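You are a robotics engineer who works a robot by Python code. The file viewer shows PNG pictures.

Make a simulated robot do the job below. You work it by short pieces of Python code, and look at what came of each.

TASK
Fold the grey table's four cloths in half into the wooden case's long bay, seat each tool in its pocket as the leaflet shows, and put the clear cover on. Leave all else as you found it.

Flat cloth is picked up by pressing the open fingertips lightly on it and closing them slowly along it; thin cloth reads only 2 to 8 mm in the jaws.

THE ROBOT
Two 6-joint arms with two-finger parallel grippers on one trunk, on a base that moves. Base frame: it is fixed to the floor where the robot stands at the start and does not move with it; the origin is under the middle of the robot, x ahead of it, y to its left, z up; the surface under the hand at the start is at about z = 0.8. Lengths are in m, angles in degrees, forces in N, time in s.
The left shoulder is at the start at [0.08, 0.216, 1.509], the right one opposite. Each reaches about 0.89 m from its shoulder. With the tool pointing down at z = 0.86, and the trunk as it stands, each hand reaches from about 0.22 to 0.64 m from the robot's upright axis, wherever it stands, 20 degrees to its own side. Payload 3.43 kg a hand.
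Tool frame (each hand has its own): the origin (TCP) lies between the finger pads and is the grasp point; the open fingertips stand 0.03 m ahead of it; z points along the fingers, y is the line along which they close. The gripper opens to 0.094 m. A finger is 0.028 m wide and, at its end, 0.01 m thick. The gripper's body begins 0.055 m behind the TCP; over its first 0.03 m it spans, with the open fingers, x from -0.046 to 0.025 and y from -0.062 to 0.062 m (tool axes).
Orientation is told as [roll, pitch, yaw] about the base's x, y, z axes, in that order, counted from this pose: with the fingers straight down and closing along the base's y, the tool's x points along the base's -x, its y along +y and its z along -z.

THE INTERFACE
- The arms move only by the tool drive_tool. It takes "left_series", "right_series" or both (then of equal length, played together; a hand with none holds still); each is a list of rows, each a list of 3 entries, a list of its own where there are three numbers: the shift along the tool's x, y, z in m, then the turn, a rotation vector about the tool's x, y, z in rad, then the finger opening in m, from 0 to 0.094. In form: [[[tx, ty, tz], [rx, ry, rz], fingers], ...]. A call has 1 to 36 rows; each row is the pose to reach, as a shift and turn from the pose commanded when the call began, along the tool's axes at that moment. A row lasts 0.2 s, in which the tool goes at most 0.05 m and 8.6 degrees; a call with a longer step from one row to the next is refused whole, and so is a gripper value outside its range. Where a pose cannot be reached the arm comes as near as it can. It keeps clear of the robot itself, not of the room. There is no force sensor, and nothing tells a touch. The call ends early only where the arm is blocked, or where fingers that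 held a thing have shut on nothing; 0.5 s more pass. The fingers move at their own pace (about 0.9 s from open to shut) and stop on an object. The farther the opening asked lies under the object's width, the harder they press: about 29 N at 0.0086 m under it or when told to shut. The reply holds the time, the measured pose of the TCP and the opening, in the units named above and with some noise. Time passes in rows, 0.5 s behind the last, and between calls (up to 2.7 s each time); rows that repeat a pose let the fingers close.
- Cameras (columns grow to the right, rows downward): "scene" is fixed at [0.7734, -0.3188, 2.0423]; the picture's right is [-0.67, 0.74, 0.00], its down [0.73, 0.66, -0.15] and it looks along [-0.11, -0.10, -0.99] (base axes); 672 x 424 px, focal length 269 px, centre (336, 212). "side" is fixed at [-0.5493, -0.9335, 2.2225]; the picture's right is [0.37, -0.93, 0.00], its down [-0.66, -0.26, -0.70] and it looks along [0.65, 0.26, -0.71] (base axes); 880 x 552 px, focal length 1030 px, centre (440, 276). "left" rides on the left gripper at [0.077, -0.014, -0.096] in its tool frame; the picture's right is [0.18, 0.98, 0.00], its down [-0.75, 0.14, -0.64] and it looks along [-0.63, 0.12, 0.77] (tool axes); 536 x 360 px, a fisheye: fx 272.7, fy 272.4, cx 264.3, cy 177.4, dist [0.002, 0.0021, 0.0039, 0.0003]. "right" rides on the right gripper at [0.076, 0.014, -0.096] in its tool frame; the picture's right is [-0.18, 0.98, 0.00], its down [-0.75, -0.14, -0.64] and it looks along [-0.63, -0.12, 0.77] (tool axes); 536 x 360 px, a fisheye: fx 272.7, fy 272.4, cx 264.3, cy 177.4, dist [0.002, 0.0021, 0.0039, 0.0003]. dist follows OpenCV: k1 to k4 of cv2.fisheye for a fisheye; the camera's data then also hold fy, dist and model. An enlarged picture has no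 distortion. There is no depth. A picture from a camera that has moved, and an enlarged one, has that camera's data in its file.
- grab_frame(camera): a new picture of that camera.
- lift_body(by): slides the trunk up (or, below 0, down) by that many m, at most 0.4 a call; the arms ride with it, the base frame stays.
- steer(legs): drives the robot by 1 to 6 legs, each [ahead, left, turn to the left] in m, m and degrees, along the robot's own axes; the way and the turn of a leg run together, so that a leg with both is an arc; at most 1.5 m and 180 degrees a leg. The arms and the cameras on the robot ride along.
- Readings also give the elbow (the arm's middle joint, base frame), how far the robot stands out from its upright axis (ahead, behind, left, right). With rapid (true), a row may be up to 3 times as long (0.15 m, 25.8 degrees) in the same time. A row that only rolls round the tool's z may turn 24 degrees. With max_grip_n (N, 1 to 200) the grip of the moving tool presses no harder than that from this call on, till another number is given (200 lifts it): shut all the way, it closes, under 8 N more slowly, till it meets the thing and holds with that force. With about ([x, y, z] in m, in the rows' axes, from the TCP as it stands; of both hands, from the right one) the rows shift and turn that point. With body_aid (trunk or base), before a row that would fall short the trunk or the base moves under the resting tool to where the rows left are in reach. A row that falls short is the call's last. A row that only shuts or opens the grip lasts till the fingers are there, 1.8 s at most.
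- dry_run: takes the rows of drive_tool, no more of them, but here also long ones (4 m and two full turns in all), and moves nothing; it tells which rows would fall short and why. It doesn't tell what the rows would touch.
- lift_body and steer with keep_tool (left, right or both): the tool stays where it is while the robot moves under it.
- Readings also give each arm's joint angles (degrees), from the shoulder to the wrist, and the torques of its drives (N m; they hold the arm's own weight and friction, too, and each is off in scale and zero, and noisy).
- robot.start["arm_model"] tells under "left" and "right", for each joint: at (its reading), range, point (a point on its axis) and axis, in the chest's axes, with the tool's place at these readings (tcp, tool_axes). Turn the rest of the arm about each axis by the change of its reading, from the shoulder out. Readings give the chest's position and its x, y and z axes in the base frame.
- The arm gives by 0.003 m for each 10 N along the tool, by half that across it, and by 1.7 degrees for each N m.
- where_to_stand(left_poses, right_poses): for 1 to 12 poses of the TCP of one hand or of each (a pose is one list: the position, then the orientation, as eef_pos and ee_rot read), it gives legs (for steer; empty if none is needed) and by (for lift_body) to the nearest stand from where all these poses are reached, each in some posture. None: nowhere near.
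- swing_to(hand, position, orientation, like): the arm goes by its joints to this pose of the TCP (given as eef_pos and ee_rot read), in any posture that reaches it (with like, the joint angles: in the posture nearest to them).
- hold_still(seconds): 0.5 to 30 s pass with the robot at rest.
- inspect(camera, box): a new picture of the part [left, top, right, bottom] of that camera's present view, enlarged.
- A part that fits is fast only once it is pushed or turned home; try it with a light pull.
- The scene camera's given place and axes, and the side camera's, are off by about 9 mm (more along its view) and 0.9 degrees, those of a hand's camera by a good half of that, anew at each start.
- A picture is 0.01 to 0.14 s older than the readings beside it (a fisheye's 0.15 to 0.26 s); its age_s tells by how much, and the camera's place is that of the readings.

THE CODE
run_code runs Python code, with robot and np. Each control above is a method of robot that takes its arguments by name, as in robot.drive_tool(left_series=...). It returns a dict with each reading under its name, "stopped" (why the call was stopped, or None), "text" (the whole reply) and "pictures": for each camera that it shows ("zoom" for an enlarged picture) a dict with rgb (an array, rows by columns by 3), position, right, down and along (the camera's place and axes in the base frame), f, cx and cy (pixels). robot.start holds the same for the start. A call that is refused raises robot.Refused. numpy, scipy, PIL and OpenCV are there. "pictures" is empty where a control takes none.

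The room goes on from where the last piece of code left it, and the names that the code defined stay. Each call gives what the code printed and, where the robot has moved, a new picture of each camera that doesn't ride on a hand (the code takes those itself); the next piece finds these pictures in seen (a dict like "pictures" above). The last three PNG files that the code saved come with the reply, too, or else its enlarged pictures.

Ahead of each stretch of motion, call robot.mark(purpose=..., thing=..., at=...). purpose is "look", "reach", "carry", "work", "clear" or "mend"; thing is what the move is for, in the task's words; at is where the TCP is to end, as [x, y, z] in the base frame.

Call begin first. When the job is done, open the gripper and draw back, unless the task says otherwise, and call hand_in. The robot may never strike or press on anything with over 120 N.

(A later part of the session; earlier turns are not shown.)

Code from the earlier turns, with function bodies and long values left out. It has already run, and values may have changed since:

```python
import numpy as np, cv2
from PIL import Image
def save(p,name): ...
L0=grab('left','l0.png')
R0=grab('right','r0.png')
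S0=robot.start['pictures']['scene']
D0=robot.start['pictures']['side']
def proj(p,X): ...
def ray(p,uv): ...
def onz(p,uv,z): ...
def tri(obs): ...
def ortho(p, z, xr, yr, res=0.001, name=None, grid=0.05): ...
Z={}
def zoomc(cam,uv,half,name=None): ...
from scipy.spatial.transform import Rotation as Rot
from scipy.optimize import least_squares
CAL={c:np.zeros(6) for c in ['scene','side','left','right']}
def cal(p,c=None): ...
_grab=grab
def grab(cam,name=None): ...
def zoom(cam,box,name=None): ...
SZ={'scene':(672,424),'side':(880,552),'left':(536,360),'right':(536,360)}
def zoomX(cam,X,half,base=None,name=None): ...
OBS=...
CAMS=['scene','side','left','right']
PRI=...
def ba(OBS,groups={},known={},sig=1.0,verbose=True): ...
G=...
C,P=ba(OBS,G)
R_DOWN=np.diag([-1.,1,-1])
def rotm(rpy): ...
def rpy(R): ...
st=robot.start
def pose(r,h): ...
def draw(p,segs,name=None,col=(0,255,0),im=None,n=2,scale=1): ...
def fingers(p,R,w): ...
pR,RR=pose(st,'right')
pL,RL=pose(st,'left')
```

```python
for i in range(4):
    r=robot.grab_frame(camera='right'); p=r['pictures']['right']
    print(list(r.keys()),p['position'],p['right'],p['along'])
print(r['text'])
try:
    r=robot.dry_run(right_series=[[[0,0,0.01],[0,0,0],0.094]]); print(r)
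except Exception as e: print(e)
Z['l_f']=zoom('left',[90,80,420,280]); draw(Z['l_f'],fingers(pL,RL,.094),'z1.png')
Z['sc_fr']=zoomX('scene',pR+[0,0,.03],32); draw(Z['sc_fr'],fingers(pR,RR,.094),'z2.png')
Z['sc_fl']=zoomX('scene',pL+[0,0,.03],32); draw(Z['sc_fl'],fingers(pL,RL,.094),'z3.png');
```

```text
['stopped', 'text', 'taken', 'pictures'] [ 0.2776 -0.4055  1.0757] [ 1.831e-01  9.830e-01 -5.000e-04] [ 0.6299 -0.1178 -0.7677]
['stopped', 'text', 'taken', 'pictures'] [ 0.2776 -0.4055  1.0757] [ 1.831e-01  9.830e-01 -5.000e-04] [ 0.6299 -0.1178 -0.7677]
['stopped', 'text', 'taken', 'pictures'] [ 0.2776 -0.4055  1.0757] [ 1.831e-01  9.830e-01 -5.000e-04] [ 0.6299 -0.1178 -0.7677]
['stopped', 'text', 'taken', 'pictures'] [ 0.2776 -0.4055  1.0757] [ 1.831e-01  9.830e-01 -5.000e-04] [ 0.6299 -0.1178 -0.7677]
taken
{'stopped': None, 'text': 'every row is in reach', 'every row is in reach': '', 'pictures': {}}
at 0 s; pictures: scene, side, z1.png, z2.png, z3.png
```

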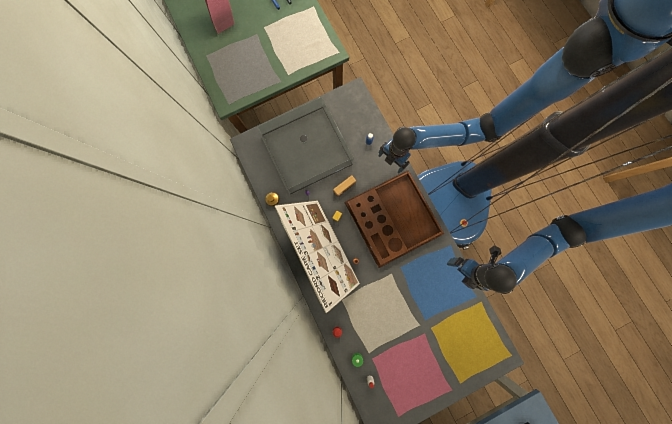

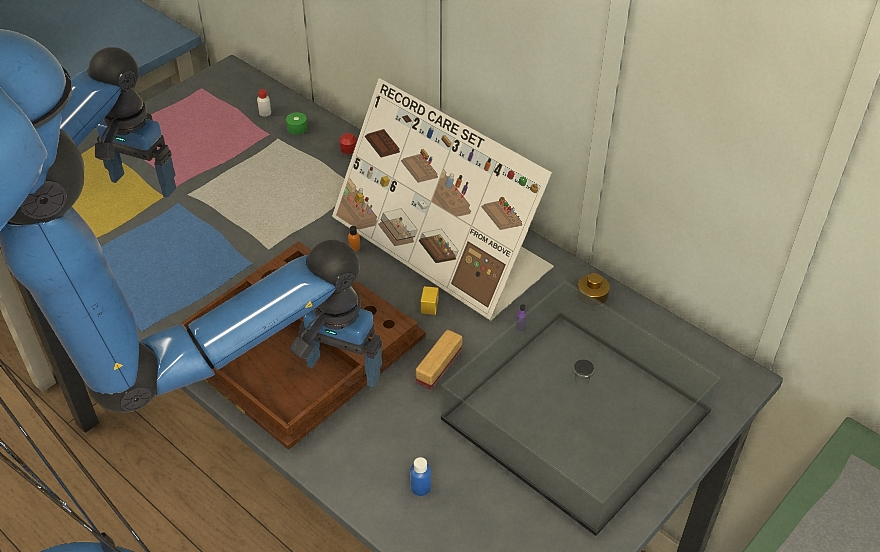

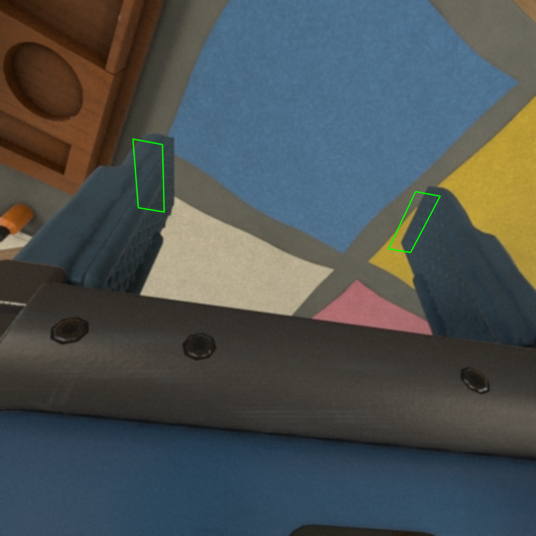

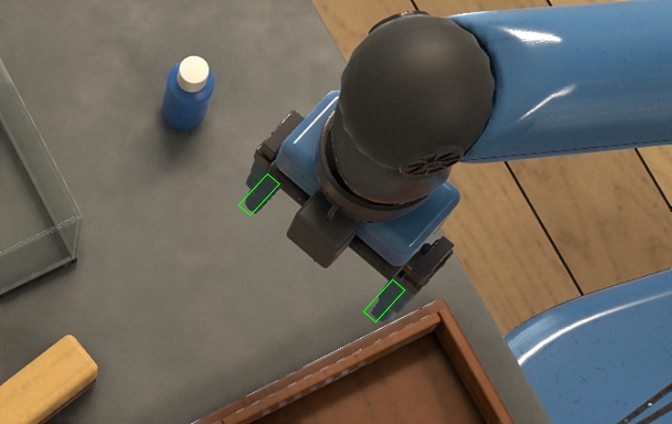

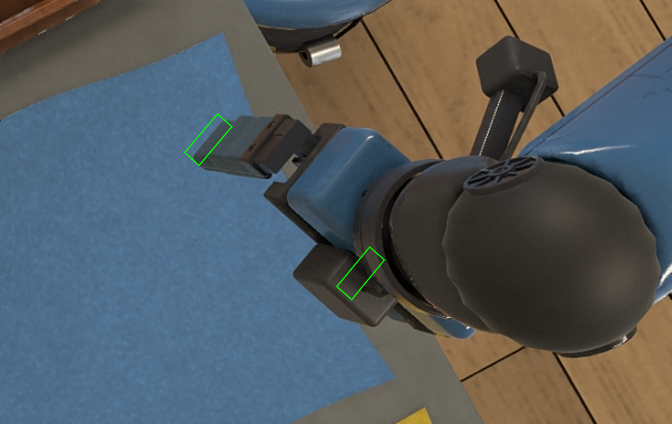

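```python
def Rcam(p):
    R=np.stack([p['right'],p['down'],p['along']],1).astype(float); U,_,Vt=np.linalg.svd(R); return U@Vt
print(RL.T@Rcam(L0)); print(RR.T@Rcam(R0))
MOUNT={}
for h,s in(('left',-1),('right',1)):
    Rm=(RR.T@Rcam(R0))
    if h=='left': Rm=np.diag([1,-1,1])@Rm@np.diag([-1,1,1])
    MOUNT[h]=(np.array([0.0766,s*0.0139,-0.0964]),Rm)
def toolof(p):
    t,Rm=MOUNT[p['cam']]; R=Rcam(p)@Rm.T; return np.asarray(p['position'])-R@t,R
TL0=toolof(L0); TR0=toolof(R0); print(TL0[0],rpy(TL0[1]),TR0[0],rpy(TR0[1]))
class BA:
    def __init__(s):
        s.v={};s.pri={};s.obs=[];s.extra=[]
        for c in CAMS: s.add(c,CAL[c].copy(),(np.zeros(6),np.array(PRI[c])))
    def add(s,n,x,pri=None):
        s.v[n]=np.atleast_1d(np.array(x,float))
        if pri is not None: s.pri[n]=pri
    def see(s,p,uv,fn,sig=1.0,name=''):
        s.obs.append((p,np.array(uv,float),fn,sig,name))
    def res(s,v,split=False):
        r=[(v[n]-m)/sd for n,(m,sd) in s.pri.items()]
        cc={};o=[]
        for p,uv,fn,sig,name in s.obs:
            if id(p) not in cc: cc[id(p)]=cal(p,v[p['cam']])
            o.append(((proj(cc[id(p)],fn(v))-uv)/sig).ravel())
        e=[np.atleast_1d(f(v)).ravel() for f in s.extra]
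        if split: return o
        return np.concatenate(r+o+e)
    def solve(s,show=True):
        ns=list(s.v); ix=np.cumsum([0]+[len(s.v[n]) for n in ns])
        un=lambda x:{n:x[ix[i]:ix[i+1]] for i,n in enumerate(ns)}
        q=least_squares(lambda x:s.res(un(x)),np.concatenate([s.v[n] for n in ns]),loss='soft_l1',f_scale=2,x_scale=0.01,max_nfev=60)
        s.v=un(q.x); s.sd=un(np.sqrt(np.diag(np.linalg.pinv(q.jac.T@q.jac)))); s.cost=q.cost
        if show:
            for c in CAMS: print(c,np.round(s.v[c][:3]*1000,1),np.round(np.degrees(s.v[c][3:]),2),'sd',np.round(s.sd[c][:3]*1000,1),np.round(np.degrees(s.sd[c][3:]),2))
            print('cost',q.cost,len(q.fun))
    def report(s,th=2):
        for (p,uv,fn,sig,name),r in zip(s.obs,s.res(s.v,True)):
            if np.abs(r).max()>th: print(name,p['cam'],np.round(r*sig,1))
B=BA()
B.add('zt',[0.7977]); B.add('ztop',[0.835])
for k,o in OBS.items():
    if k in G['table']: B.add(k,P[k][:2]); fn=lambda v,k=k:np.r_[v[k],v['zt']]
    elif k in G['top']: B.add(k,P[k][:2]); fn=lambda v,k=k:np.r_[v[k],v['ztop']]
    else: B.add(k,P[k]); fn=lambda v,k=k:v[k]
    for p,uv in o: B.see(p,uv,fn,1.0,k)
B.add('scr',[0.025,0.022,0.041,-0.063])
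def scr(T,i): 
    return lambda v:T[0]+T[1]@np.array([v['scr'][0],np.sign(i)*v['scr'][abs(i)],v['scr'][3]])
for p,T,l in[(L0,TL0,[(-2,(118,222)),(-1,(201,237)),(1,(390,256)),(2,(441,257))]),(Z['l_f'],TL0,[(-2,(69,330)),(-1,(199,346)),(1,(475,379))]),
             (R0,TR0,[(-2,(129,253)),(-1,(180,252)),(1,(338,235)),(2,(403,224))]),(Z['r_f'],TR0,[(-1,(71,458)),(1,(388,422))]),
             (Z['sd_fr'],TR0,[(1,(290,169)),(-1,(450,218)),(-2,(517,239))]),(Z['sd_fl'],TL0,[(-1,(405,170)),(-2,(461,185))])]:
    for i,uv in l: B.see(p,uv,scr(T,i),1.5,'scr%d'%i)
tp=lambda T,q:(lambda v:T[0]+T[1]@np.array(q))
for p,T,q,uv in[(Z['sd_fr'],TR0,(0,.047,.03),(270,313)),(Z['sd_fr'],TR0,(0,-.057,.03),(640,432)),(Z['sd_fl'],TL0,(0,.047,.03),(313,322)),(Z['sd_fl'],TL0,(0,-.057,.03),(630,410)),
                (Z['r_f'],TR0,(0,.047,.03),(408,202)),(Z['r_f'],TR0,(0,-.047,.03),(95,251)),(Z['l_f'],TL0,(0,-.047,.03),(174,173)),(Z['l_f'],TL0,(0,.047,.03),(415,217))]:
    B.see(p,uv,tp(T,q),3,'tip')
B.solve(); B.report(1.5); print({k:(B.v[k],B.sd[k]) for k in['zt','ztop','scr']})
```

```text
[[ 1.84304597e-01 -7.54211443e-01 -6.30235602e-01]
 [ 9.82869158e-01  1.41306253e-01  1.18324815e-01]
 [-1.85697986e-04 -6.41246943e-01  7.67334558e-01]]
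[[-1.83153651e-01 -7.54780275e-01 -6.29890052e-01]
 [ 9.83084162e-01 -1.40280343e-01 -1.17758039e-01]
 [ 5.20252794e-04 -6.40802748e-01  7.67705391e-01]]
[0.53016869 0.03823446 1.07914519] [-0.0127721  -0.03610368 -0.03292258] [ 0.3542 -0.4194  0.9793] [0. 0. 0.]
scene [-1.9 -0.9  6.3] [ 0.33 -0.96 -0.17] sd [3.8 3.6 3.5] [0.17 0.18 0.11]
side [1.  2.4 2.4] [-0.53  0.26  0.07] sd [2.9 2.8 2.5] [0.1  0.1  0.06]
left [-4.8  5.6  5.5] [ 0.11  0.08 -0.63] sd [0.2 0.5 1. ] [0.14 0.14 0.1 ]
right [-1.9  2.7 -8.3] [-0.14  0.26  0.12] sd [0.3 0.5 1. ] [0.2  0.15 0.15]
cost 34.28251082581916 154
yeFR side [ 2.  -0.7]
yeFR left [ 1.6 -1.2]
bFL side [-1.3  1.5]
bFL left [-1.7  3.4]
{'zt': (array([0.80075221]), array([0.0019435])), 'ztop': (array([0.83856644]), array([0.00138932])), 'scr': (array([ 0.0234362 ,  0.02160564,  0.03942678, -0.06295368]), array([0.00059643, 0.0001707 , 0.00029462, 0.00074719]))}
at 0 s; pictures: none, as the robot has not moved
```

```python
for c in CAMS: CAL[c]=B.v[c].copy()
# table edge from the scene camera
e=onz(cal(Z['sc_case']),np.array([[397,0],[606,367.]]),0.8); d=e[1]-e[0]; print(e,np.degrees(np.arctan2(d[1],d[0]))-90)
TH=np.radians(-20.0)
def Rz(a): return np.array([[np.cos(a),-np.sin(a),0],[np.sin(a),np.cos(a),0],[0,0,1]])
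RT=Rz(TH)
W=lambda u,v,z:RT@np.array([u,v,z],float)
Tt=lambda X:np.asarray(X)@RT
def orthoT(p,z,ur,vr,res=0.001,name=None,grid=0.05,lines=False):
    us=np.arange(ur[1],ur[0],-res); vs=np.arange(vr[1],vr[0],-res)
    X=np.stack(np.broadcast_arrays(us[:,None],vs[None,:],z),-1)@RT.T
    q=cal(p); uv=proj(q,X).astype(np.float32)
    if 'dist' not in p: uv[((X-q['position'])@q['along'])<0]=-10
    im=cv2.remap(np.asarray(p['rgb']).astype(np.uint8),uv[...,0],uv[...,1],cv2.INTER_CUBIC).copy()
    if grid:
        for x in np.arange(np.ceil(ur[0]/grid)*grid,ur[1],grid):
            r=int(round((ur[1]-x)/res)); cv2.line(im,(0,r),(im.shape[1] if lines else 8,r),(255,255,0),1); cv2.putText(im,'%.2f'%x,(10,r+4),0,0.35,(255,255,0),1)
        for y in np.arange(np.ceil(vr[0]/grid)*grid,vr[1],grid):
            c=int(round((vr[1]-y)/res)); cv2.line(im,(c,0),(c,im.shape[0] if lines else 8),(255,255,0),1); cv2.putText(im,'%.2f'%y,(c-14,20),0,0.35,(255,255,0),1)
    if name: Image.fromarray(im).save(name)
    return im
orthoT(Z['sc_case'],0.8386,(0.30,0.72),(-0.30,0.15),0.0005,'z1.png',0.02)
orthoT(Z['sc_cloth'],0.801,(0.30,1.10),(0.05,0.85),0.001,'z2.png',0.05)
orthoT(S0,0.801,(0.0,1.10),(-0.85,0.85),0.0015,'z3.png',0.1);
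```

```text
[[ 0.23976726 -0.35194017  0.8       ]
 [ 0.41214153  0.10148505  0.8       ]] -20.814816474244424
at 0 s; pictures: z1.png, z2.png, z3.png
```

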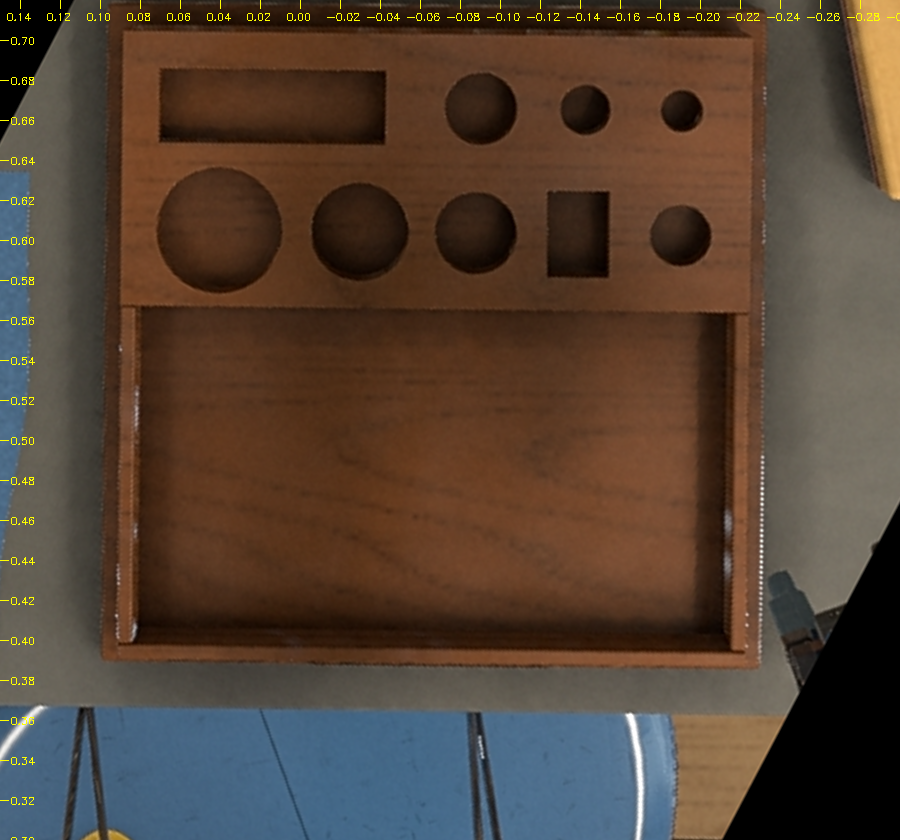

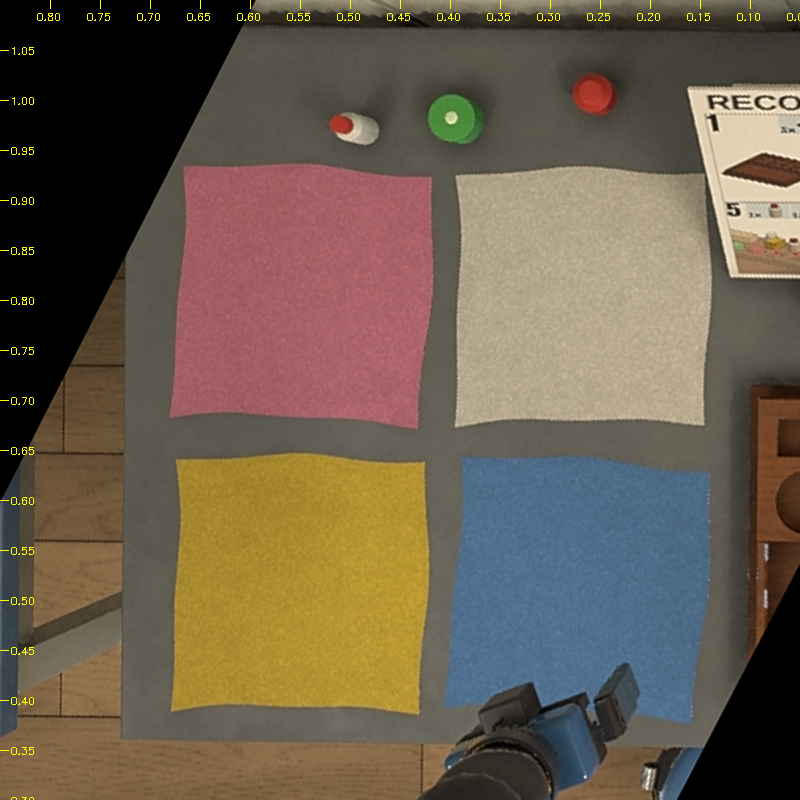

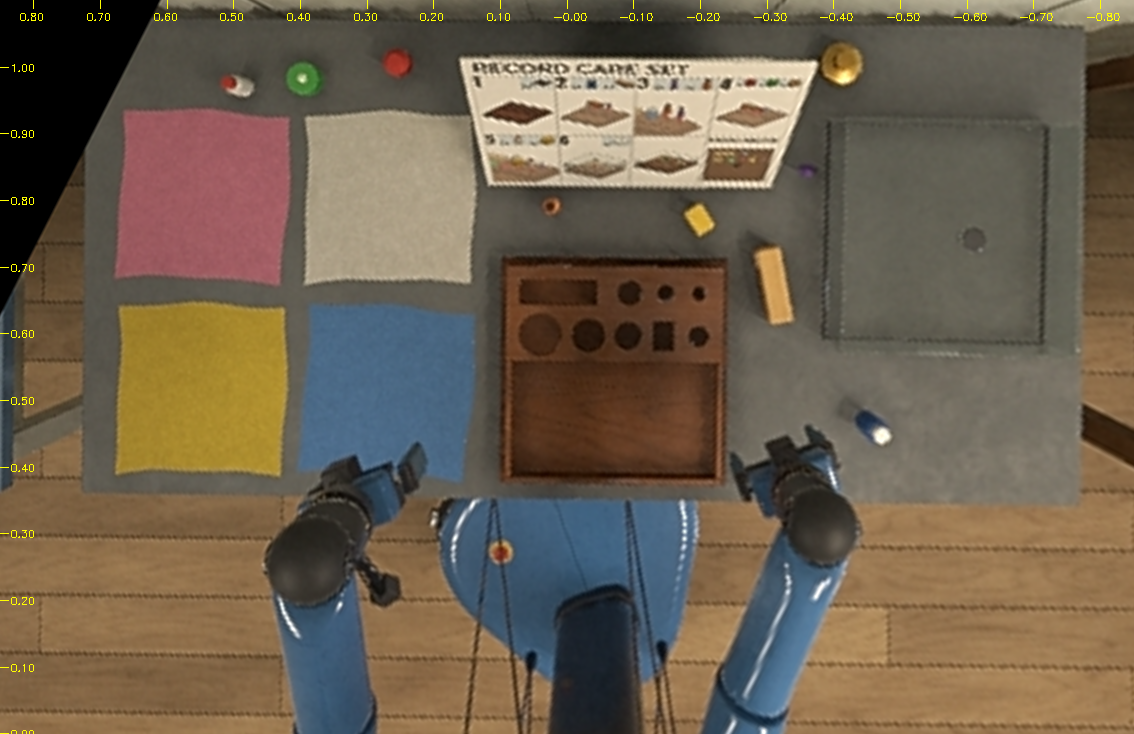

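```python
TH=np.radians(-20.7); RT=Rz(TH)
Z['sc_base']=zoom('scene',[400,20,672,300],'z1.png')
Z['sd_base']=zoom('side',[0,300,300,552],'z2.png')
Z['r_base']=zoom('right',[330,0,536,60],'z3.png')
print({a:b for a,b in Z['r_base'].items() if a in('f','cx','cy')})
```

```text
{'f': 284.8, 'cx': -74.9, 'cy': 610.5}
at 0 s; pictures: z1.png, z2.png, z3.png
```

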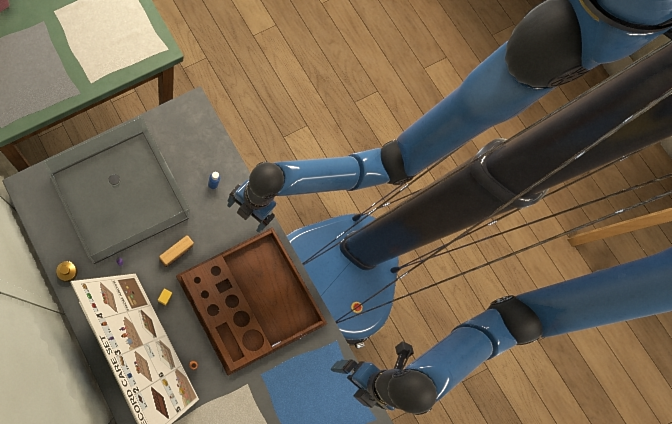

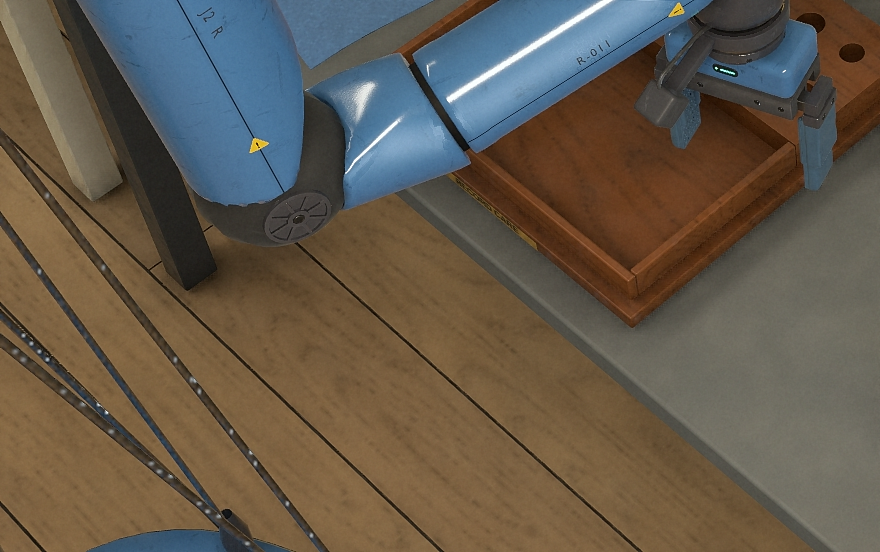

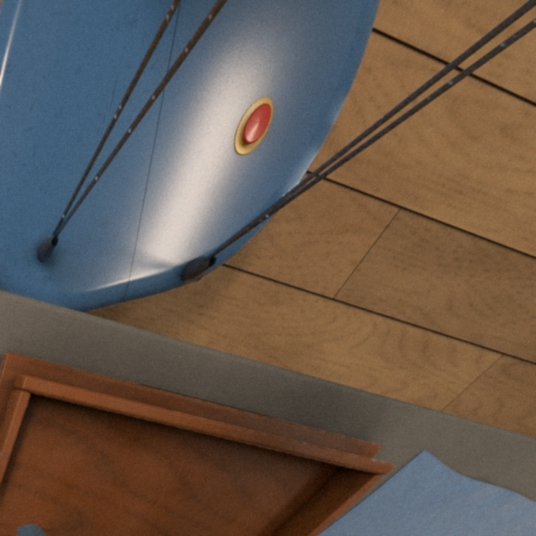

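```python
c=lambda k:cal(Z[k])
print('estop',tri([(c('sc_base'),(357,307)),(c('r_base'),(255,126))]))
print('anchorFL',tri([(c('sd_base'),(228,516)),(c('r_base'),(205,264))]))
def plane(p,a,b):
    n=np.cross(ray(p,np.array(a,float)),ray(p,np.array(b,float))); n/=np.linalg.norm(n); return n,n@p['position']
def line_at(pl1,pl2,z):
    return np.linalg.solve(np.array([pl1[0],pl2[0],[0,0,1]]),[pl1[1],pl2[1],z])
for sc in [((338,322),(672,208)),((338,318),(672,90))]:
  for rb in[((215,255),(536,3)),((215,255),(536,24))]:
    a=plane(c('sc_base'),*sc); b=plane(c('r_base'),*rb)
    print(sc,rb,[np.round(line_at(a,b,z),3) for z in(0.3,0.8,1.2)])
print(onz(c('sc_base'),np.array([[345,240],[367,268],[357,217],[395,270],[287,236],[362,337],[398,280]],float),0.27))
for X in [W(0.98,0.385,0.85),W(1.0,-0.40,0.85)]:
  for h in('left','right'):
    r=robot.where_to_stand(**{h+'_poses':[[list(X),[0,0,-20.7]]]}) if False else None
try:
    print(robot.where_to_stand(left_poses=[list(W(0.98,0.385,0.85))+[0,0,-20.7]])['text'])
    print(robot.where_to_stand(right_poses=[list(W(1.0,-0.40,0.85))+[0,0,-20.7]])['text'])
except Exception as e: print(e)
```

```text
estop (array([0.0865148 , 0.1382003 , 0.28542175]), [array([ 0.2, -0.1]), array([-0.7,  1.1])])
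anchorFL (array([0.22281549, 0.10513675, 0.31958592]), [array([2.7, 2.7]), array([ 2.5, -0.2])])
((338, 322), (672, 208)) ((215, 255), (536, 3)) [array([0.227, 0.098, 0.3  ]), array([0.074, 0.149, 0.8  ]), array([-0.048,  0.19 ,  1.2  ])]
((338, 322), (672, 208)) ((215, 255), (536, 24)) [array([0.224, 0.1  , 0.3  ]), array([0.108, 0.13 , 0.8  ]), array([0.015, 0.155, 1.2  ])]
((338, 318), (672, 90)) ((215, 255), (536, 3)) [array([0.23 , 0.093, 0.3  ]), array([0.128, 0.038, 0.8  ]), array([ 0.047, -0.005,  1.2  ])]
((338, 318), (672, 90)) ((215, 255), (536, 24)) [array([0.227, 0.093, 0.3  ]), array([0.148, 0.033, 0.8  ]), array([ 0.086, -0.015,  1.2  ])]
[[-0.11744242 -0.0832559   0.27      ]
 [-0.08288433  0.06685248  0.27      ]
 [-0.2361529  -0.11026558  0.27      ]
 [-0.15768604  0.16220881  0.27      ]
 [ 0.04056315 -0.28437684  0.27      ]
 [ 0.16823777  0.23786666  0.27      ]
 [-0.13112566  0.19901972  0.27      ]]
legs: [[0.225, 0.075, 0.0], [0.0, 0.0, -60.0]]
by: -0.3
legs: [[0.15, -0.15, 0.0], [0.0, 0.0, 15.0]]
by: -0.4
at 0 s; pictures: scene, side
```

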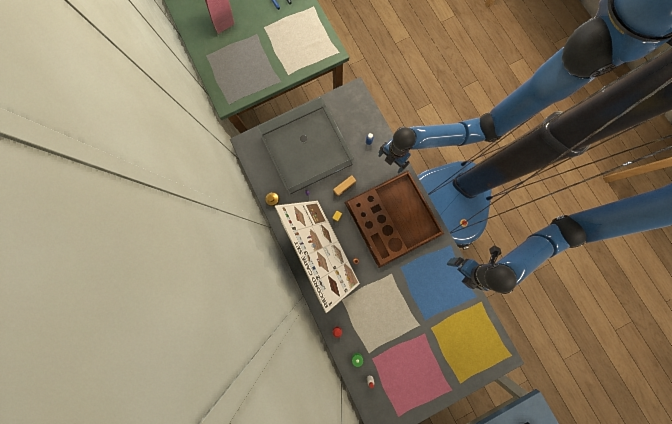

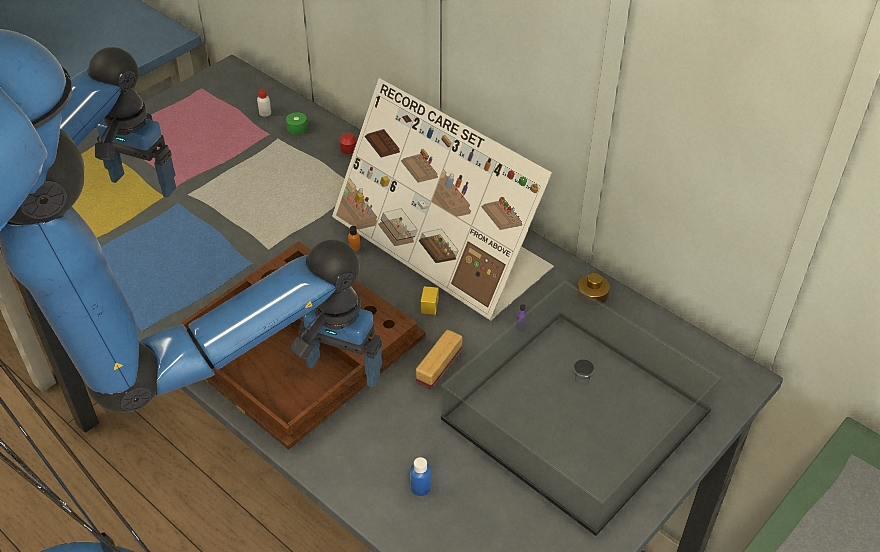

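```python
Y={}
guess={'blue':(0.478,-0.437,0.83),'brush':(0.678,-0.295,0.815),'purple':(0.848,-0.34,0.825),'orange':(0.79,0.03,0.825),'red':(1.0,0.26,0.815),'green':(0.975,0.395,0.815),'brass':(1.01,-0.39,0.815),'white':(0.965,0.49,0.83),'yellow':(0.775,-0.185,0.815),'knob':(0.76,-0.535,0.89)}
def crop(p,X,h):
    u,v=proj(cal(p),X); u=int(round(u));v=int(round(v))
    im=np.pad(np.asarray(p['rgb']),((h,h),(h,h),(0,0)))[v:v+2*h,u:u+2*h]
    q=dict(p); q['rgb']=im.copy(); q['cx']=p['cx']-(u-h); q['cy']=p['cy']-(v-h); return q
for k,g in guess.items():
    X=W(*g)
    Y[k,'side']=crop(zoomX('side',X,30,D0),X,150)
    Y[k,'scene']=crop(zoomX('scene',X,20,S0),X,75)
ks=list(guess)
def sheet(ims,n,name):
    h=max(i.shape[0] for i in ims);w=max(i.shape[1] for i in ims)
    ims=[np.pad(i,((0,h-i.shape[0]),(0,w-i.shape[1]),(0,0))) for i in ims]
    while len(ims)%n: ims.append(np.zeros_like(ims[0]))
    Image.fromarray(np.vstack([np.hstack(ims[i:i+n]) for i in range(0,len(ims),n)]).astype(np.uint8)).save(name)
sheet([Y[k,'side']['rgb'] for k in ks],4,'z1.png')
sheet([cv2.resize(Y[k,'scene']['rgb'],None,fx=2,fy=2,interpolation=cv2.INTER_CUBIC) for k in ks],4,'z2.png')
print(Y['blue','side']['f'],Y['blue','scene']['f'])
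```

```text
9476.4 2855.5
at 0 s; pictures: z1.png, z2.png
```

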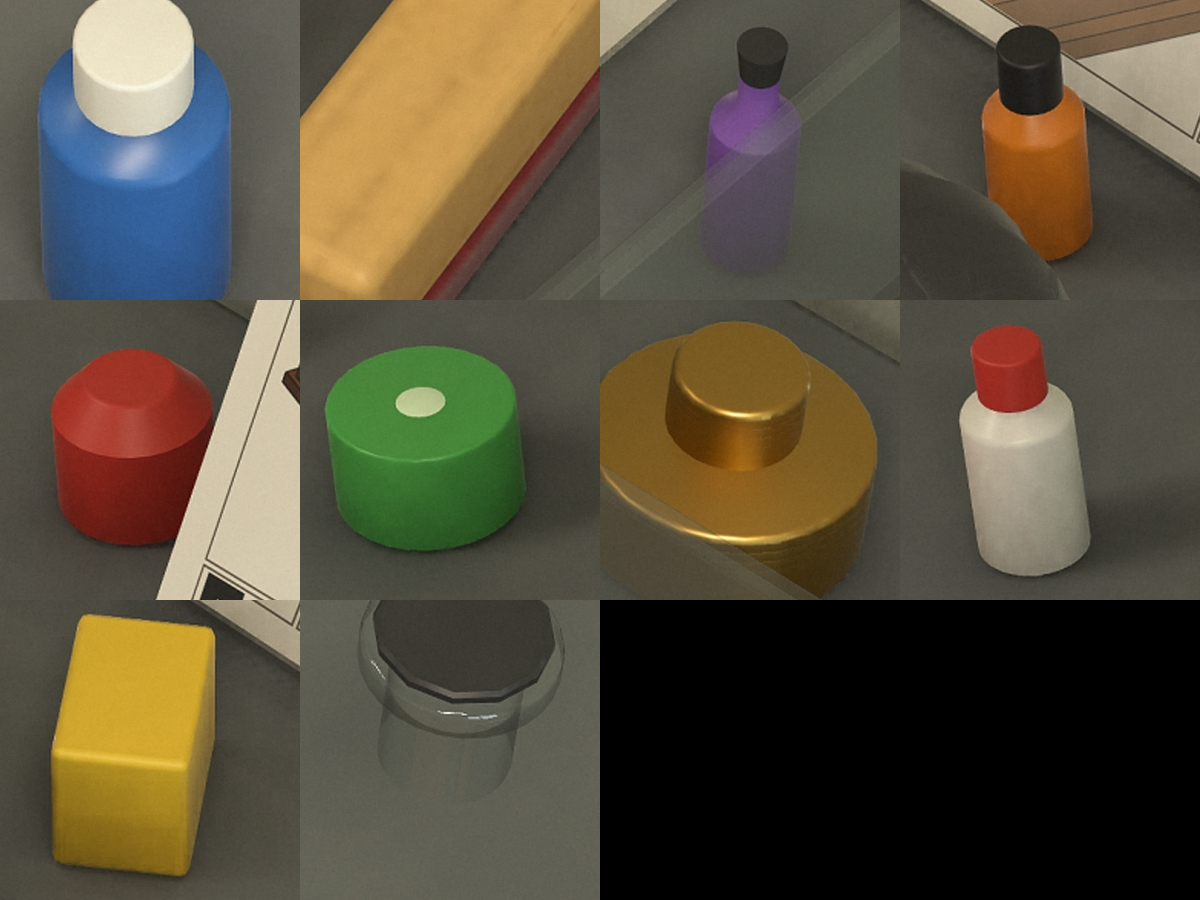

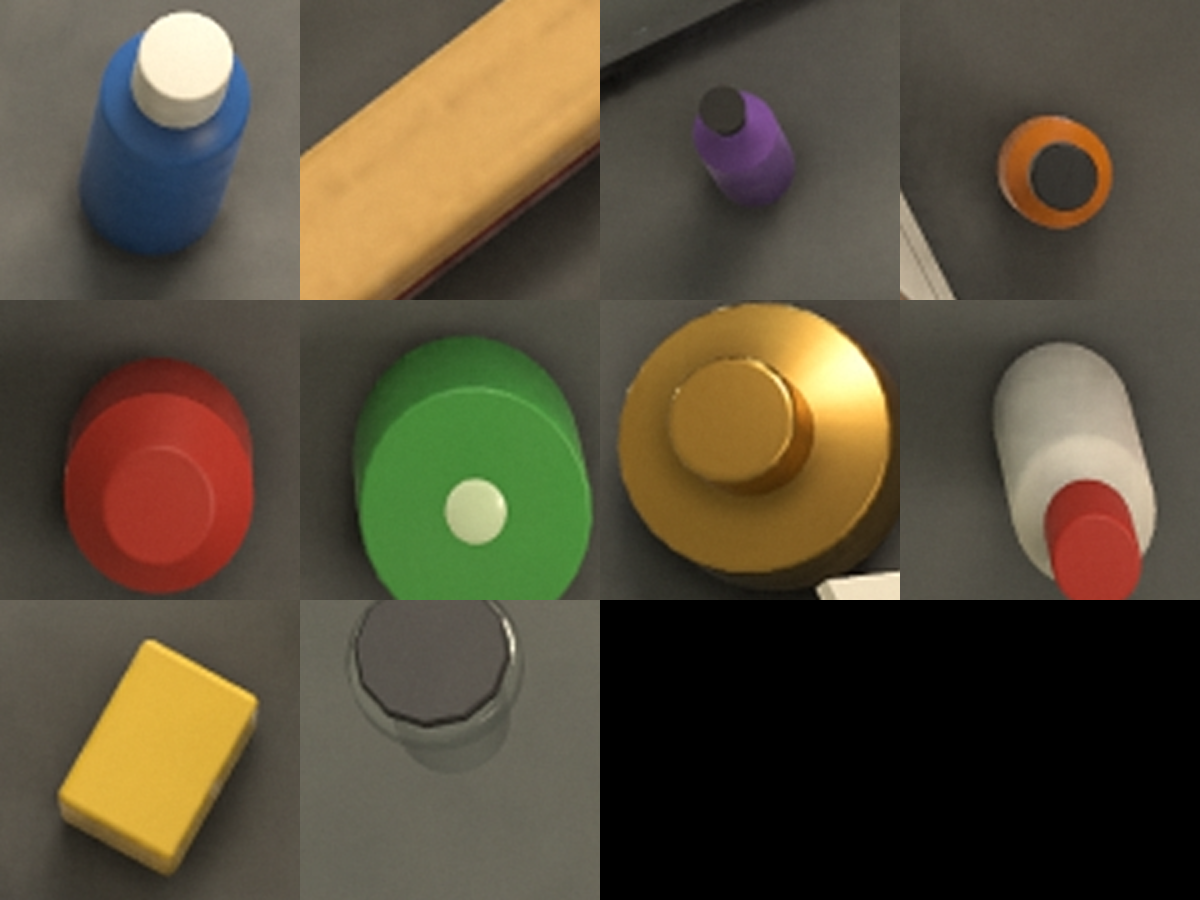

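```python
tops={'blue':((133,39),(186,56)),'purple':((162,46),(121,109)),'orange':((128,48),(164,177)),'red':((132,79),(159,205)),'green':((121.5,104.5),(176,206)),'brass':((141,69),(131,120)),'white':((107,46),(197,260))}
for k,(a,b) in tops.items():
    X,res=tri([(cal(Y[k,'side']),a),(cal(Y[k,'scene']),(np.array(b)+.5)/2-.5)])
    ds=(X-cal(Y[k,'side'])['position'])@cal(Y[k,'side'])['along']; dc=(X-cal(Y[k,'scene'])['position'])@cal(Y[k,'scene'])['along']
    print(k,np.round(Tt(X),4),res,'mm/px side',round(ds/9.4764,4),'scene(x2)',round(dc/2.8555/2,4))
Z['sd_brush']=zoom('side',[405,320,475,400],'z1.png')
Z['sc_cover']=zoom('scene',[245,90,375,205],'z2.png')
Z['sd_knob']=zoom('side',[554,345,614,400],'z3.png')
```

```text
blue [ 0.4731 -0.4386  0.8707] [array([ 2. , -0.1]), array([0.7, 0.2])] mm/px side 0.1688 scene(x2) 0.2154
purple [ 0.8483 -0.3419  0.8567] [array([ 5.8, -1.1]), array([2.6, 0.8])] mm/px side 0.1952 scene(x2) 0.2118
orange [0.7909 0.0351 0.8509] [array([0.8, 0. ]), array([0.4, 0.1])] mm/px side 0.2111 scene(x2) 0.204
red [1.0008 0.2656 0.8326] [array([-0.8, -0. ]), array([-0.5, -0.2])] mm/px side 0.2353 scene(x2) 0.1995
green [0.974  0.4027 0.8253] [array([0.2, 0. ]), array([0.1, 0.1])] mm/px side 0.2411 scene(x2) 0.1976
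brass [ 1.0062 -0.3889  0.8415] [array([ 7.8, -2.2]), array([3.7, 1.2])] mm/px side 0.2027 scene(x2) 0.2142
white [0.9633 0.4991 0.8574] [array([-0.4, -0.1]), array([-0.2, -0.1])] mm/px side 0.2429 scene(x2) 0.1897
at 0 s; pictures: z1.png, z2.png, z3.png
```

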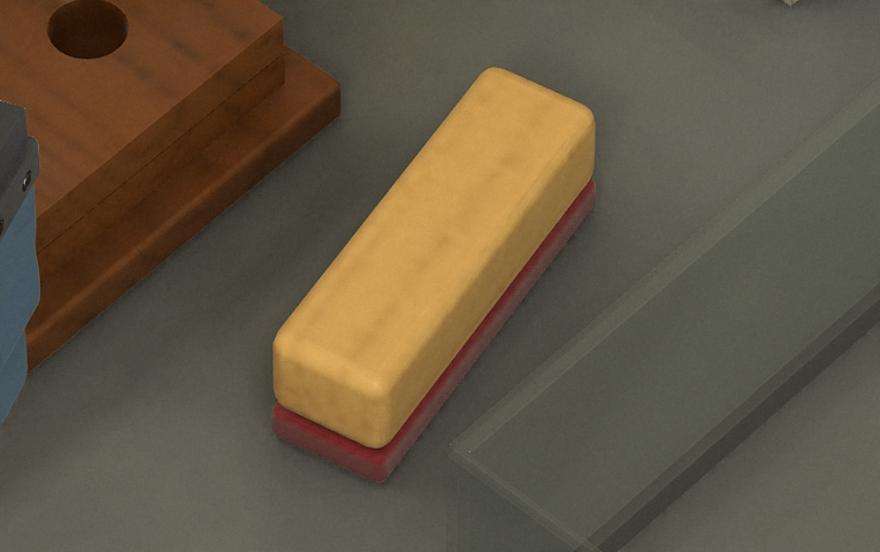

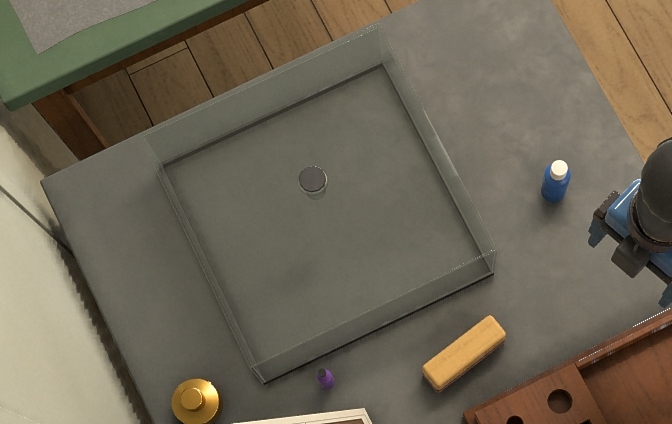

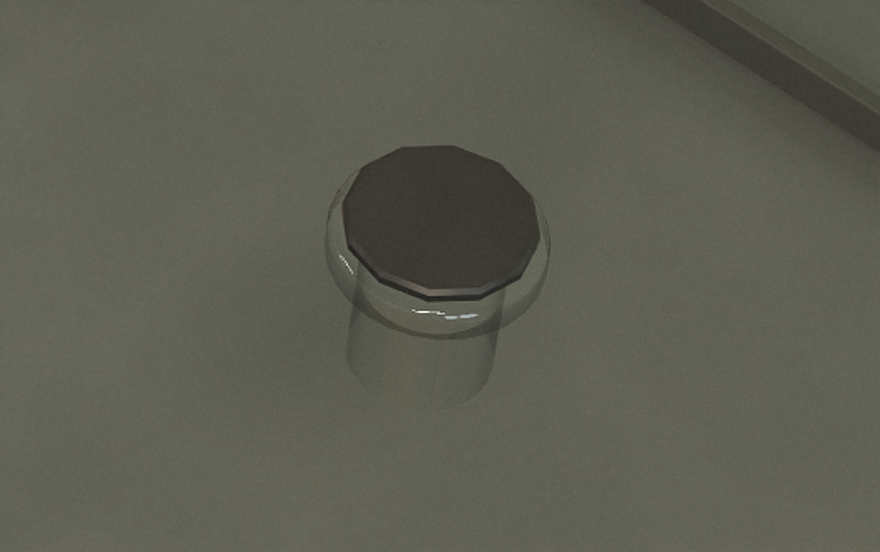

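```python
for k,(a,b) in tops.items():
    b=(np.array(b)+.5)/2-.5
    X,_=tri([(cal(Y[k,'side']),a),(cal(Y[k,'scene']),b)]); B.add('t_'+k,X)
    B.see(Y[k,'side'],a,lambda v,k=k:v['t_'+k],2,k); B.see(Y[k,'scene'],b,lambda v,k=k:v['t_'+k],1,k)
def addpt(n,obs,z=None,sig=1.0):
    X,_=tri([(cal(p),uv) for p,uv in obs])
    if z is None: B.add(n,X); fn=lambda v:v[n]
    else: B.add(n,X[:2]); fn=lambda v:np.r_[v[n],v[z]]
    for p,uv in obs: B.see(p,uv,fn,sig,n)
addpt('knob',[(Z['sd_knob'],(441.5,218)),(Z['sc_cover'],(312.5,179.5))])
addpt('tabFR',[(Z['sd_cover'],(853,221)),(Z['sc_cover'],(41,180))],sig=2)
B.see(R0,(85.5,61.5),lambda v:v['t_blue'],0.7,'blue')
B.solve(); B.report(1.5)
for c_ in CAMS: CAL[c_]=B.v[c_].copy()
for k in B.v:
    if k.startswith('t_') or k in('knob','tabFR'): print(k,np.round(Tt(B.v[k]),4))
print(B.v['zt'],B.sd['zt'],B.v['ztop'])
for n,a,b in[('TL',(379,79),(329,313)),('TR',(551,173),(275,205)),('BL',(333,216),(360,284)),('BR',(491,320),(318,201))]:
    X,r=tri([(cal(D0),a),(cal(S0),b)]); print('leaflet',n,np.round(Tt(X),3),r)
for n,a in[('NL',(156,303)),('NR',(473,543)),('FR',(708,287))]: print('cover',n,np.round(Tt(onz(cal(Z['sd_cover']),np.array(a,float),0.8)),4))
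for n,a,b in[('NLt',(158,237),(497,250)),('NRt',(486,477),(379,22)),('FRt',(728,219),(143,133))]:
    X,r=tri([(cal(Z['sd_cover']),a),(cal(Z['sc_cover']),b)]); print('cover',n,np.round(Tt(X),4),r)
Z['sd_wh']=zoom('side',[185,130,345,250],'z1.png')
Z['sc_wh']=zoom('scene',[345,270,425,355],'z2.png')
print('leg',Tt(onz(cal(Z['sd_base']),np.array([[190,290],[216,268],[165,268],[92,200]],float),0.0)))
```

```text
scene [-6.9 -5.6 13.7] [-0.01 -0.69 -0.21] sd [3.6 3.6 2. ] [0.16 0.17 0.08]
side [2.4 2.  3. ] [-0.55  0.21  0.1 ] sd [2.8 2.7 2.4] [0.09 0.1  0.06]
left [-5.   5.6  5.9] [ 0.08  0.25 -0.65] sd [0.2 0.5 1. ] [0.14 0.12 0.1 ]
right [-1.8  2.4 -8. ] [-0.34  0.22  0.03] sd [0.3 0.6 1. ] [0.2  0.14 0.13]
cost 43.78066075172703 192
yeFR side [ 2.  -0.7]
pBra scene [ 0.2 -1.5]
cNR right [2.  0.6]
bFL left [-1.6  3.2]
blue right [-1.3  0.7]
t_blue [ 0.4748 -0.4359  0.8656]
t_purple [ 0.849  -0.3398  0.8537]
t_orange [0.7911 0.0361 0.8496]
t_red [1.0002 0.266  0.8321]
t_green [0.9737 0.4031 0.8248]
t_brass [ 1.0064 -0.3867  0.8384]
t_white [0.963  0.4994 0.8569]
knob [ 0.7582 -0.5348  0.9256]
tabFR [ 1.0661 -0.7546  0.7956]
[0.79938874] [0.00171627] [0.83730662]
leaflet TL [0.968 0.133 1.06 ] [array([-2.3, -0. ]), array([-1.2, -0.4])]
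leaflet TR [ 0.971 -0.29   1.062] [array([ 0.6, -0.2]), array([0.3, 0.1])]
leaflet BL [0.822 0.132 0.802] [array([-0.9, -0. ]), array([-0.4, -0.1])]
leaflet BR [ 0.823 -0.288  0.799] [array([-1. ,  0.1]), array([-0.4, -0.1])]
cover NL [ 0.596  -0.3703  0.8   ]
cover NR [ 0.5913 -0.6973  0.8   ]
cover FR [ 0.9177 -0.7008  0.8   ]
cover NLt [ 0.5968 -0.371   0.8878] [array([-0.5,  0. ]), array([-0.3, -0.1])]
cover NRt [ 0.592  -0.6967  0.8912] [array([ 0.7, -0.1]), array([0.4, 0.2])]
cover FRt [ 0.9147 -0.6993  0.8911] [array([-2.1,  0.7]), array([-1.4, -0.6])]
leg [[0.37755342 0.67998447 0.        ]
 [0.41731567 0.68412006 0.        ]
 [0.37606343 0.72963061 0.        ]
 [0.37484433 0.88452754 0.        ]]
at 0 s; pictures: z1.png, z2.png
```

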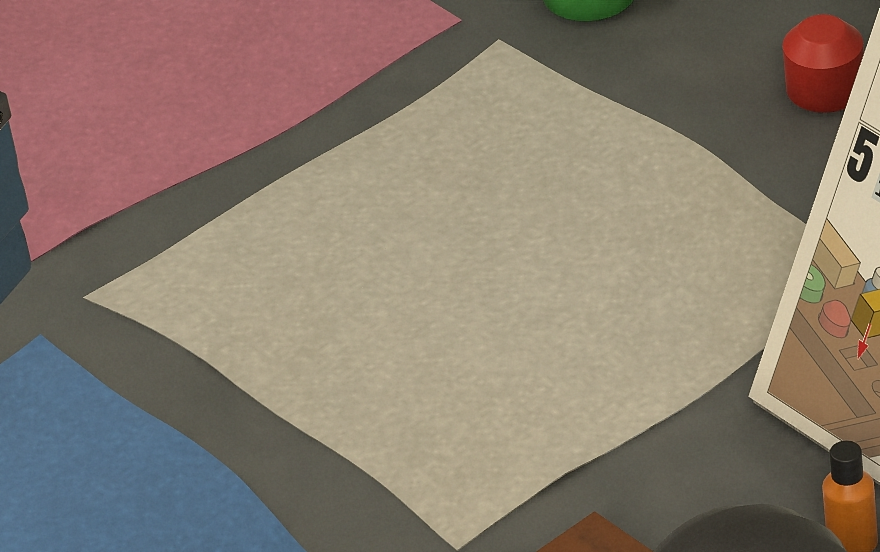

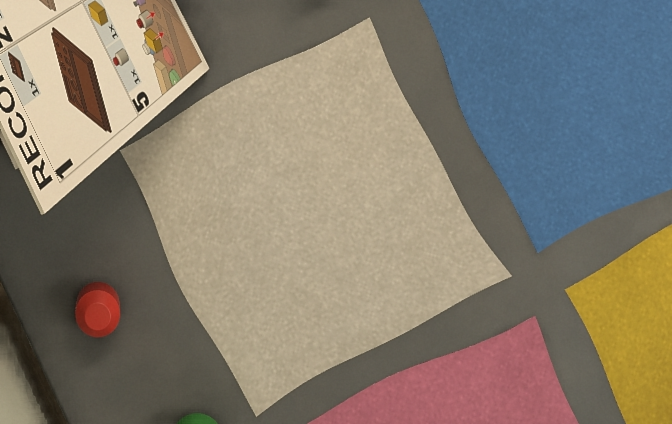

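```python
def clothmask(im,k):
    hsv=cv2.cvtColor(cv2.GaussianBlur(im,(3,3),0),cv2.COLOR_RGB2HSV).astype(int); h,s,v=hsv[...,0],hsv[...,1],hsv[...,2]
    m={'blue':(h>95)&(h<115)&(s>55),'yellow':(h>18)&(h<32)&(s>120),'pink':((h>165)|(h<3))&(s>60),'white':(v>128)&(s<80)&(h>10)&(h<35)}[k]
    return cv2.morphologyEx(m.astype(np.uint8),cv2.MORPH_OPEN,np.ones((3,3)))
def outline(p,k,c0,z=0.801,half=0.17):
    ur=(c0[0]-half,c0[0]+half); vr=(c0[1]-half,c0[1]+half)
    im=orthoT(p,z,ur,vr,0.001,grid=0); m=clothmask(im,k)
    cs,_=cv2.findContours(m,cv2.RETR_EXTERNAL,cv2.CHAIN_APPROX_NONE); c=max(cs,key=cv2.contourArea)[:,0]
    return np.c_[ur[1]-c[:,1]*.001,vr[1]-c[:,0]*.001]
CL={'blue':(0.512,0.277),'yellow':(0.515,0.55),'white':(0.805,0.27),'pink':(0.805,0.55)}
for k,c0 in CL.items():
    o=outline(Z['sc_cloth'],k,c0,half=0.14)
    print(k)
    for dv in(-.10,-.05,0,.05,.10):
        s=o[np.abs(o[:,1]-c0[1]-dv)<0.004]; print('  v',round(c0[1]+dv,3),'u',s[:,0].min().round(4),s[:,0].max().round(4),'mid',((s[:,0].min()+s[:,0].max())/2).round(4))
    for du in(-.1,0,.1):
        s=o[np.abs(o[:,0]-c0[0]-du)<0.004]; print('  u',round(c0[0]+du,3),'v',s[:,1].min().round(4),s[:,1].max().round(4),'mid',((s[:,1].min()+s[:,1].max())/2).round(4))
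AM=robot.start['arm_model']
def rod(a,t):
    K=np.array([[0,-a[2],a[1]],[a[2],0,-a[0]],[-a[1],a[0],0]]); return np.eye(3)+np.sin(t)*K+(1-np.cos(t))*K@K
JI=[0,1,3,4,5,6]
def fk(h,q):
    m=AM[h]; R=np.eye(3); t=np.zeros(3); pts=[];axs=[]
    for i in JI:
        a=np.array(m['axis'][i]); a=a/np.linalg.norm(a); p=np.array(m['point'][i])
        pts.append(R@p+t); axs.append(R@a)
        Ri=rod(a,np.radians(q[i]-m['at'][i])); t=t+R@(p-Ri@p); R=R@Ri
    return R@np.array(m['tcp'])+t,R@np.array(m['tool_axes']).T,np.array(pts),np.array(axs)
def ik(h,p,R,q0,it=60):
    q=np.array(q0,float); rg=np.array(AM[h]['range'])
    for _ in range(it):
        pp,RR_,pts,axs=fk(h,q); e=np.r_[p-pp,0.3*Rot.from_matrix(R@RR_.T).as_rotvec()]
        if np.linalg.norm(e)<2e-5: break
        J=np.vstack([np.cross(axs,pp-pts).T,0.3*axs.T])
        dq=J.T@np.linalg.solve(J@J.T+1e-5*np.eye(6),e); dq*=min(1,0.3/np.abs(dq).max())
        q[JI]+=np.degrees(dq); q=np.clip(q,rg[:,0],rg[:,1])
    return q,np.linalg.norm(e),pts
def RTt(yaw=0,tilt=0,tdir=0):
    # table frame: fingers lean by tilt toward the azimuth tdir
    ax=np.array([np.sin(np.radians(tdir)),-np.cos(np.radians(tdir)),0])
    return rod(ax,np.radians(tilt))@Rz(np.radians(yaw))@R_DOWN
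def seed(h,az,yaw):
    q=np.array([0,20,0,80,0,-90,0.]); s=1 if h=='left' else -1
    q[0]=s*az; q[6]=yaw-az; return q
def chk(h,stand,zc,pt,Rt,q0=None):
    Rb=Rz(np.radians(stand[2])); o=np.array([stand[0],stand[1],zc])
    p=Rb.T@(np.array(pt)-o); R=Rb.T@Rt
    if q0 is None:
        w=p-0.205*R[:,2]-np.array(AM[h]['point'][1]); az=np.degrees(np.arctan2(w[1],w[0]))
        q0=seed(h,az,np.degrees(np.arctan2(R[1,1],R[0,1]))-90); q0[6]=(q0[6]+180)%360-180
    q,e,pts=ik(h,p,R,q0)
    return q,e,pts@Rb.T+o
print(RTt(0,30,0)[:,2])
st1=(0.15,0.17,5)
for name,zc,u,v,z,tl in[('blue',1.48,.512,.277,.83,0),('blue up',1.48,.512,.277,1.0,15),('yellow',1.38,.515,.55,.83,0),('yellow up',1.38,.515,.55,1.0,25),('white',1.32,.805,.27,.83,0),('white up',1.32,.805,.27,1.0,25),('bay up',1.48,.55,-.06,1.0,15),('bay up',1.38,.55,-.06,1.0,30),('bay',1.48,.44,-.06,.85,30),('bay',1.38,.44,-.06,.85,30)]:
    for h,s in(('left',1),('right',-1)):
        q,e,pts=chk(h,st1,zc,(u,v+s*.1,z),RTt(-90*s,tl,0)); print(name,zc,h,np.round(q[JI]),round(e,4),'elbow',np.round(pts[2],2))
```

```text
blue
  v 0.177 u 0.378 0.627 mid 0.5025
  v 0.227 u 0.387 0.634 mid 0.5105
  v 0.277 u 0.373 0.641 mid 0.507
  v 0.327 u 0.373 0.639 mid 0.506
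  v 0.377 u 0.393 0.638 mid 0.5155
  u 0.412 v 0.164 0.409 mid 0.2865
  u 0.512 v 0.15 0.403 mid 0.2765
  u 0.612 v 0.15 0.395 mid 0.2725
yellow
  v 0.45 u 0.383 0.633 mid 0.508
  v 0.5 u 0.388 0.635 mid 0.5115
  v 0.55 u 0.388 0.641 mid 0.5145
  v 0.6 u 0.389 0.638 mid 0.5135
  v 0.65 u 0.387 0.634 mid 0.5105
  u 0.415 v 0.437 0.683 mid 0.56
  u 0.515 v 0.429 0.682 mid 0.5555
  u 0.615 v 0.434 0.681 mid 0.5575
white
  v 0.17 u 0.674 0.923 mid 0.7985
  v 0.22 u 0.679 0.924 mid 0.8015
  v 0.27 u 0.677 0.93 mid 0.8035
  v 0.32 u 0.678 0.927 mid 0.8025
  v 0.37 u 0.675 0.922 mid 0.7985
  u 0.705 v 0.157 0.402 mid 0.2795
  u 0.805 v 0.15 0.402 mid 0.276
  u 0.905 v 0.158 0.405 mid 0.2815
pink
  v 0.45 u 0.668 0.918 mid 0.793
  v 0.5 u 0.675 0.923 mid 0.799
  v 0.55 u 0.676 0.93 mid 0.803
  v 0.6 u 0.679 0.928 mid 0.8035
  v 0.65 u 0.68 0.926 mid 0.803
  u 0.705 v 0.44 0.687 mid 0.5635
  u 0.805 v 0.428 0.682 mid 0.555
  u 0.905 v 0.431 0.678 mid 0.5545
[ 0.5        0.        -0.8660254]
blue 1.48 left [ -8.  -7.  89.  -0. -82. -87.] 0.0 elbow [0.2  0.39 1.12]
blue 1.48 right [-34.  -1.  83.   0. -82. -51.] 0.0 elbow [ 0.27 -0.02  1.12]
blue up 1.48 left [ -8. -16. 126.  -1. -96. -87.] 0.0 elbow [0.15 0.4  1.12]
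blue up 1.48 right [ -41.   -7.  119.  -11. -101.  -47.] 0.0 elbow [ 0.24 -0.04  1.12]
yellow 1.38 left [  35.    7.   92.   -0.  -98. -130.] 0.0 elbow [0.27 0.44 1.02]
yellow 1.38 right [-56.  36.  46.   0. -83. -29.] 0.0 elbow [0.37 0.18 1.11]
yellow up 1.38 left [  45.    4.  123.   20. -110. -130.] 0.0 elbow [0.25 0.44 1.02]
yellow up 1.38 right [ -65.   31.   84.  -24. -104.  -28.] 0.0 elbow [0.32 0.16 1.09]
white 1.32 left [ -7.  44.  43.  -0. -87. -88.] 0.0 elbow [0.49 0.38 1.09]
white 1.32 right [-15.  44.  44.   0. -88. -70.] 0.0 elbow [0.51 0.06 1.09]
white up 1.32 left [  -7.   33.   92.   -1. -100.  -88.] 0.0 elbow [0.44 0.38 1.03]
white up 1.32 right [ -19.   33.   91.  -10. -101.  -70.] 0.0 elbow [0.46 0.06 1.04]
bay up 1.48 left [-56.  17.  90. -12. -97. -42.] 0.0 elbow [0.3  0.28 1.14]
bay up 1.48 right [ 31. -11. 122.   7. -98. 172.] 0.3847 elbow [ 0.22 -0.02  1.12]
bay up 1.38 left [ -61.   16.  106.  -25. -103.  -44.] 0.0 elbow [0.29 0.28 1.04]
bay up 1.38 right [  37.  -13.  139.   15. -100.  172.] 0.3807 elbow [ 0.21 -0.01  1.02]
bay 1.48 left [-75.   5.  74. -30. -71. -12.] 0.0 elbow [0.23 0.33 1.12]
bay 1.48 right [ 59. -29. 104.  28. -59. 172.] 0.1722 elbow [0.16 0.08 1.15]
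bay 1.38 left [-75.   3.  95. -28. -87. -21.] 0.0 elbow [0.23 0.34 1.02]
bay 1.38 right [ 59. -33. 125.  25. -74. 172.] 0.2142 elbow [0.15 0.1  1.06]
at 0 s; pictures: none, as the robot has not moved
```

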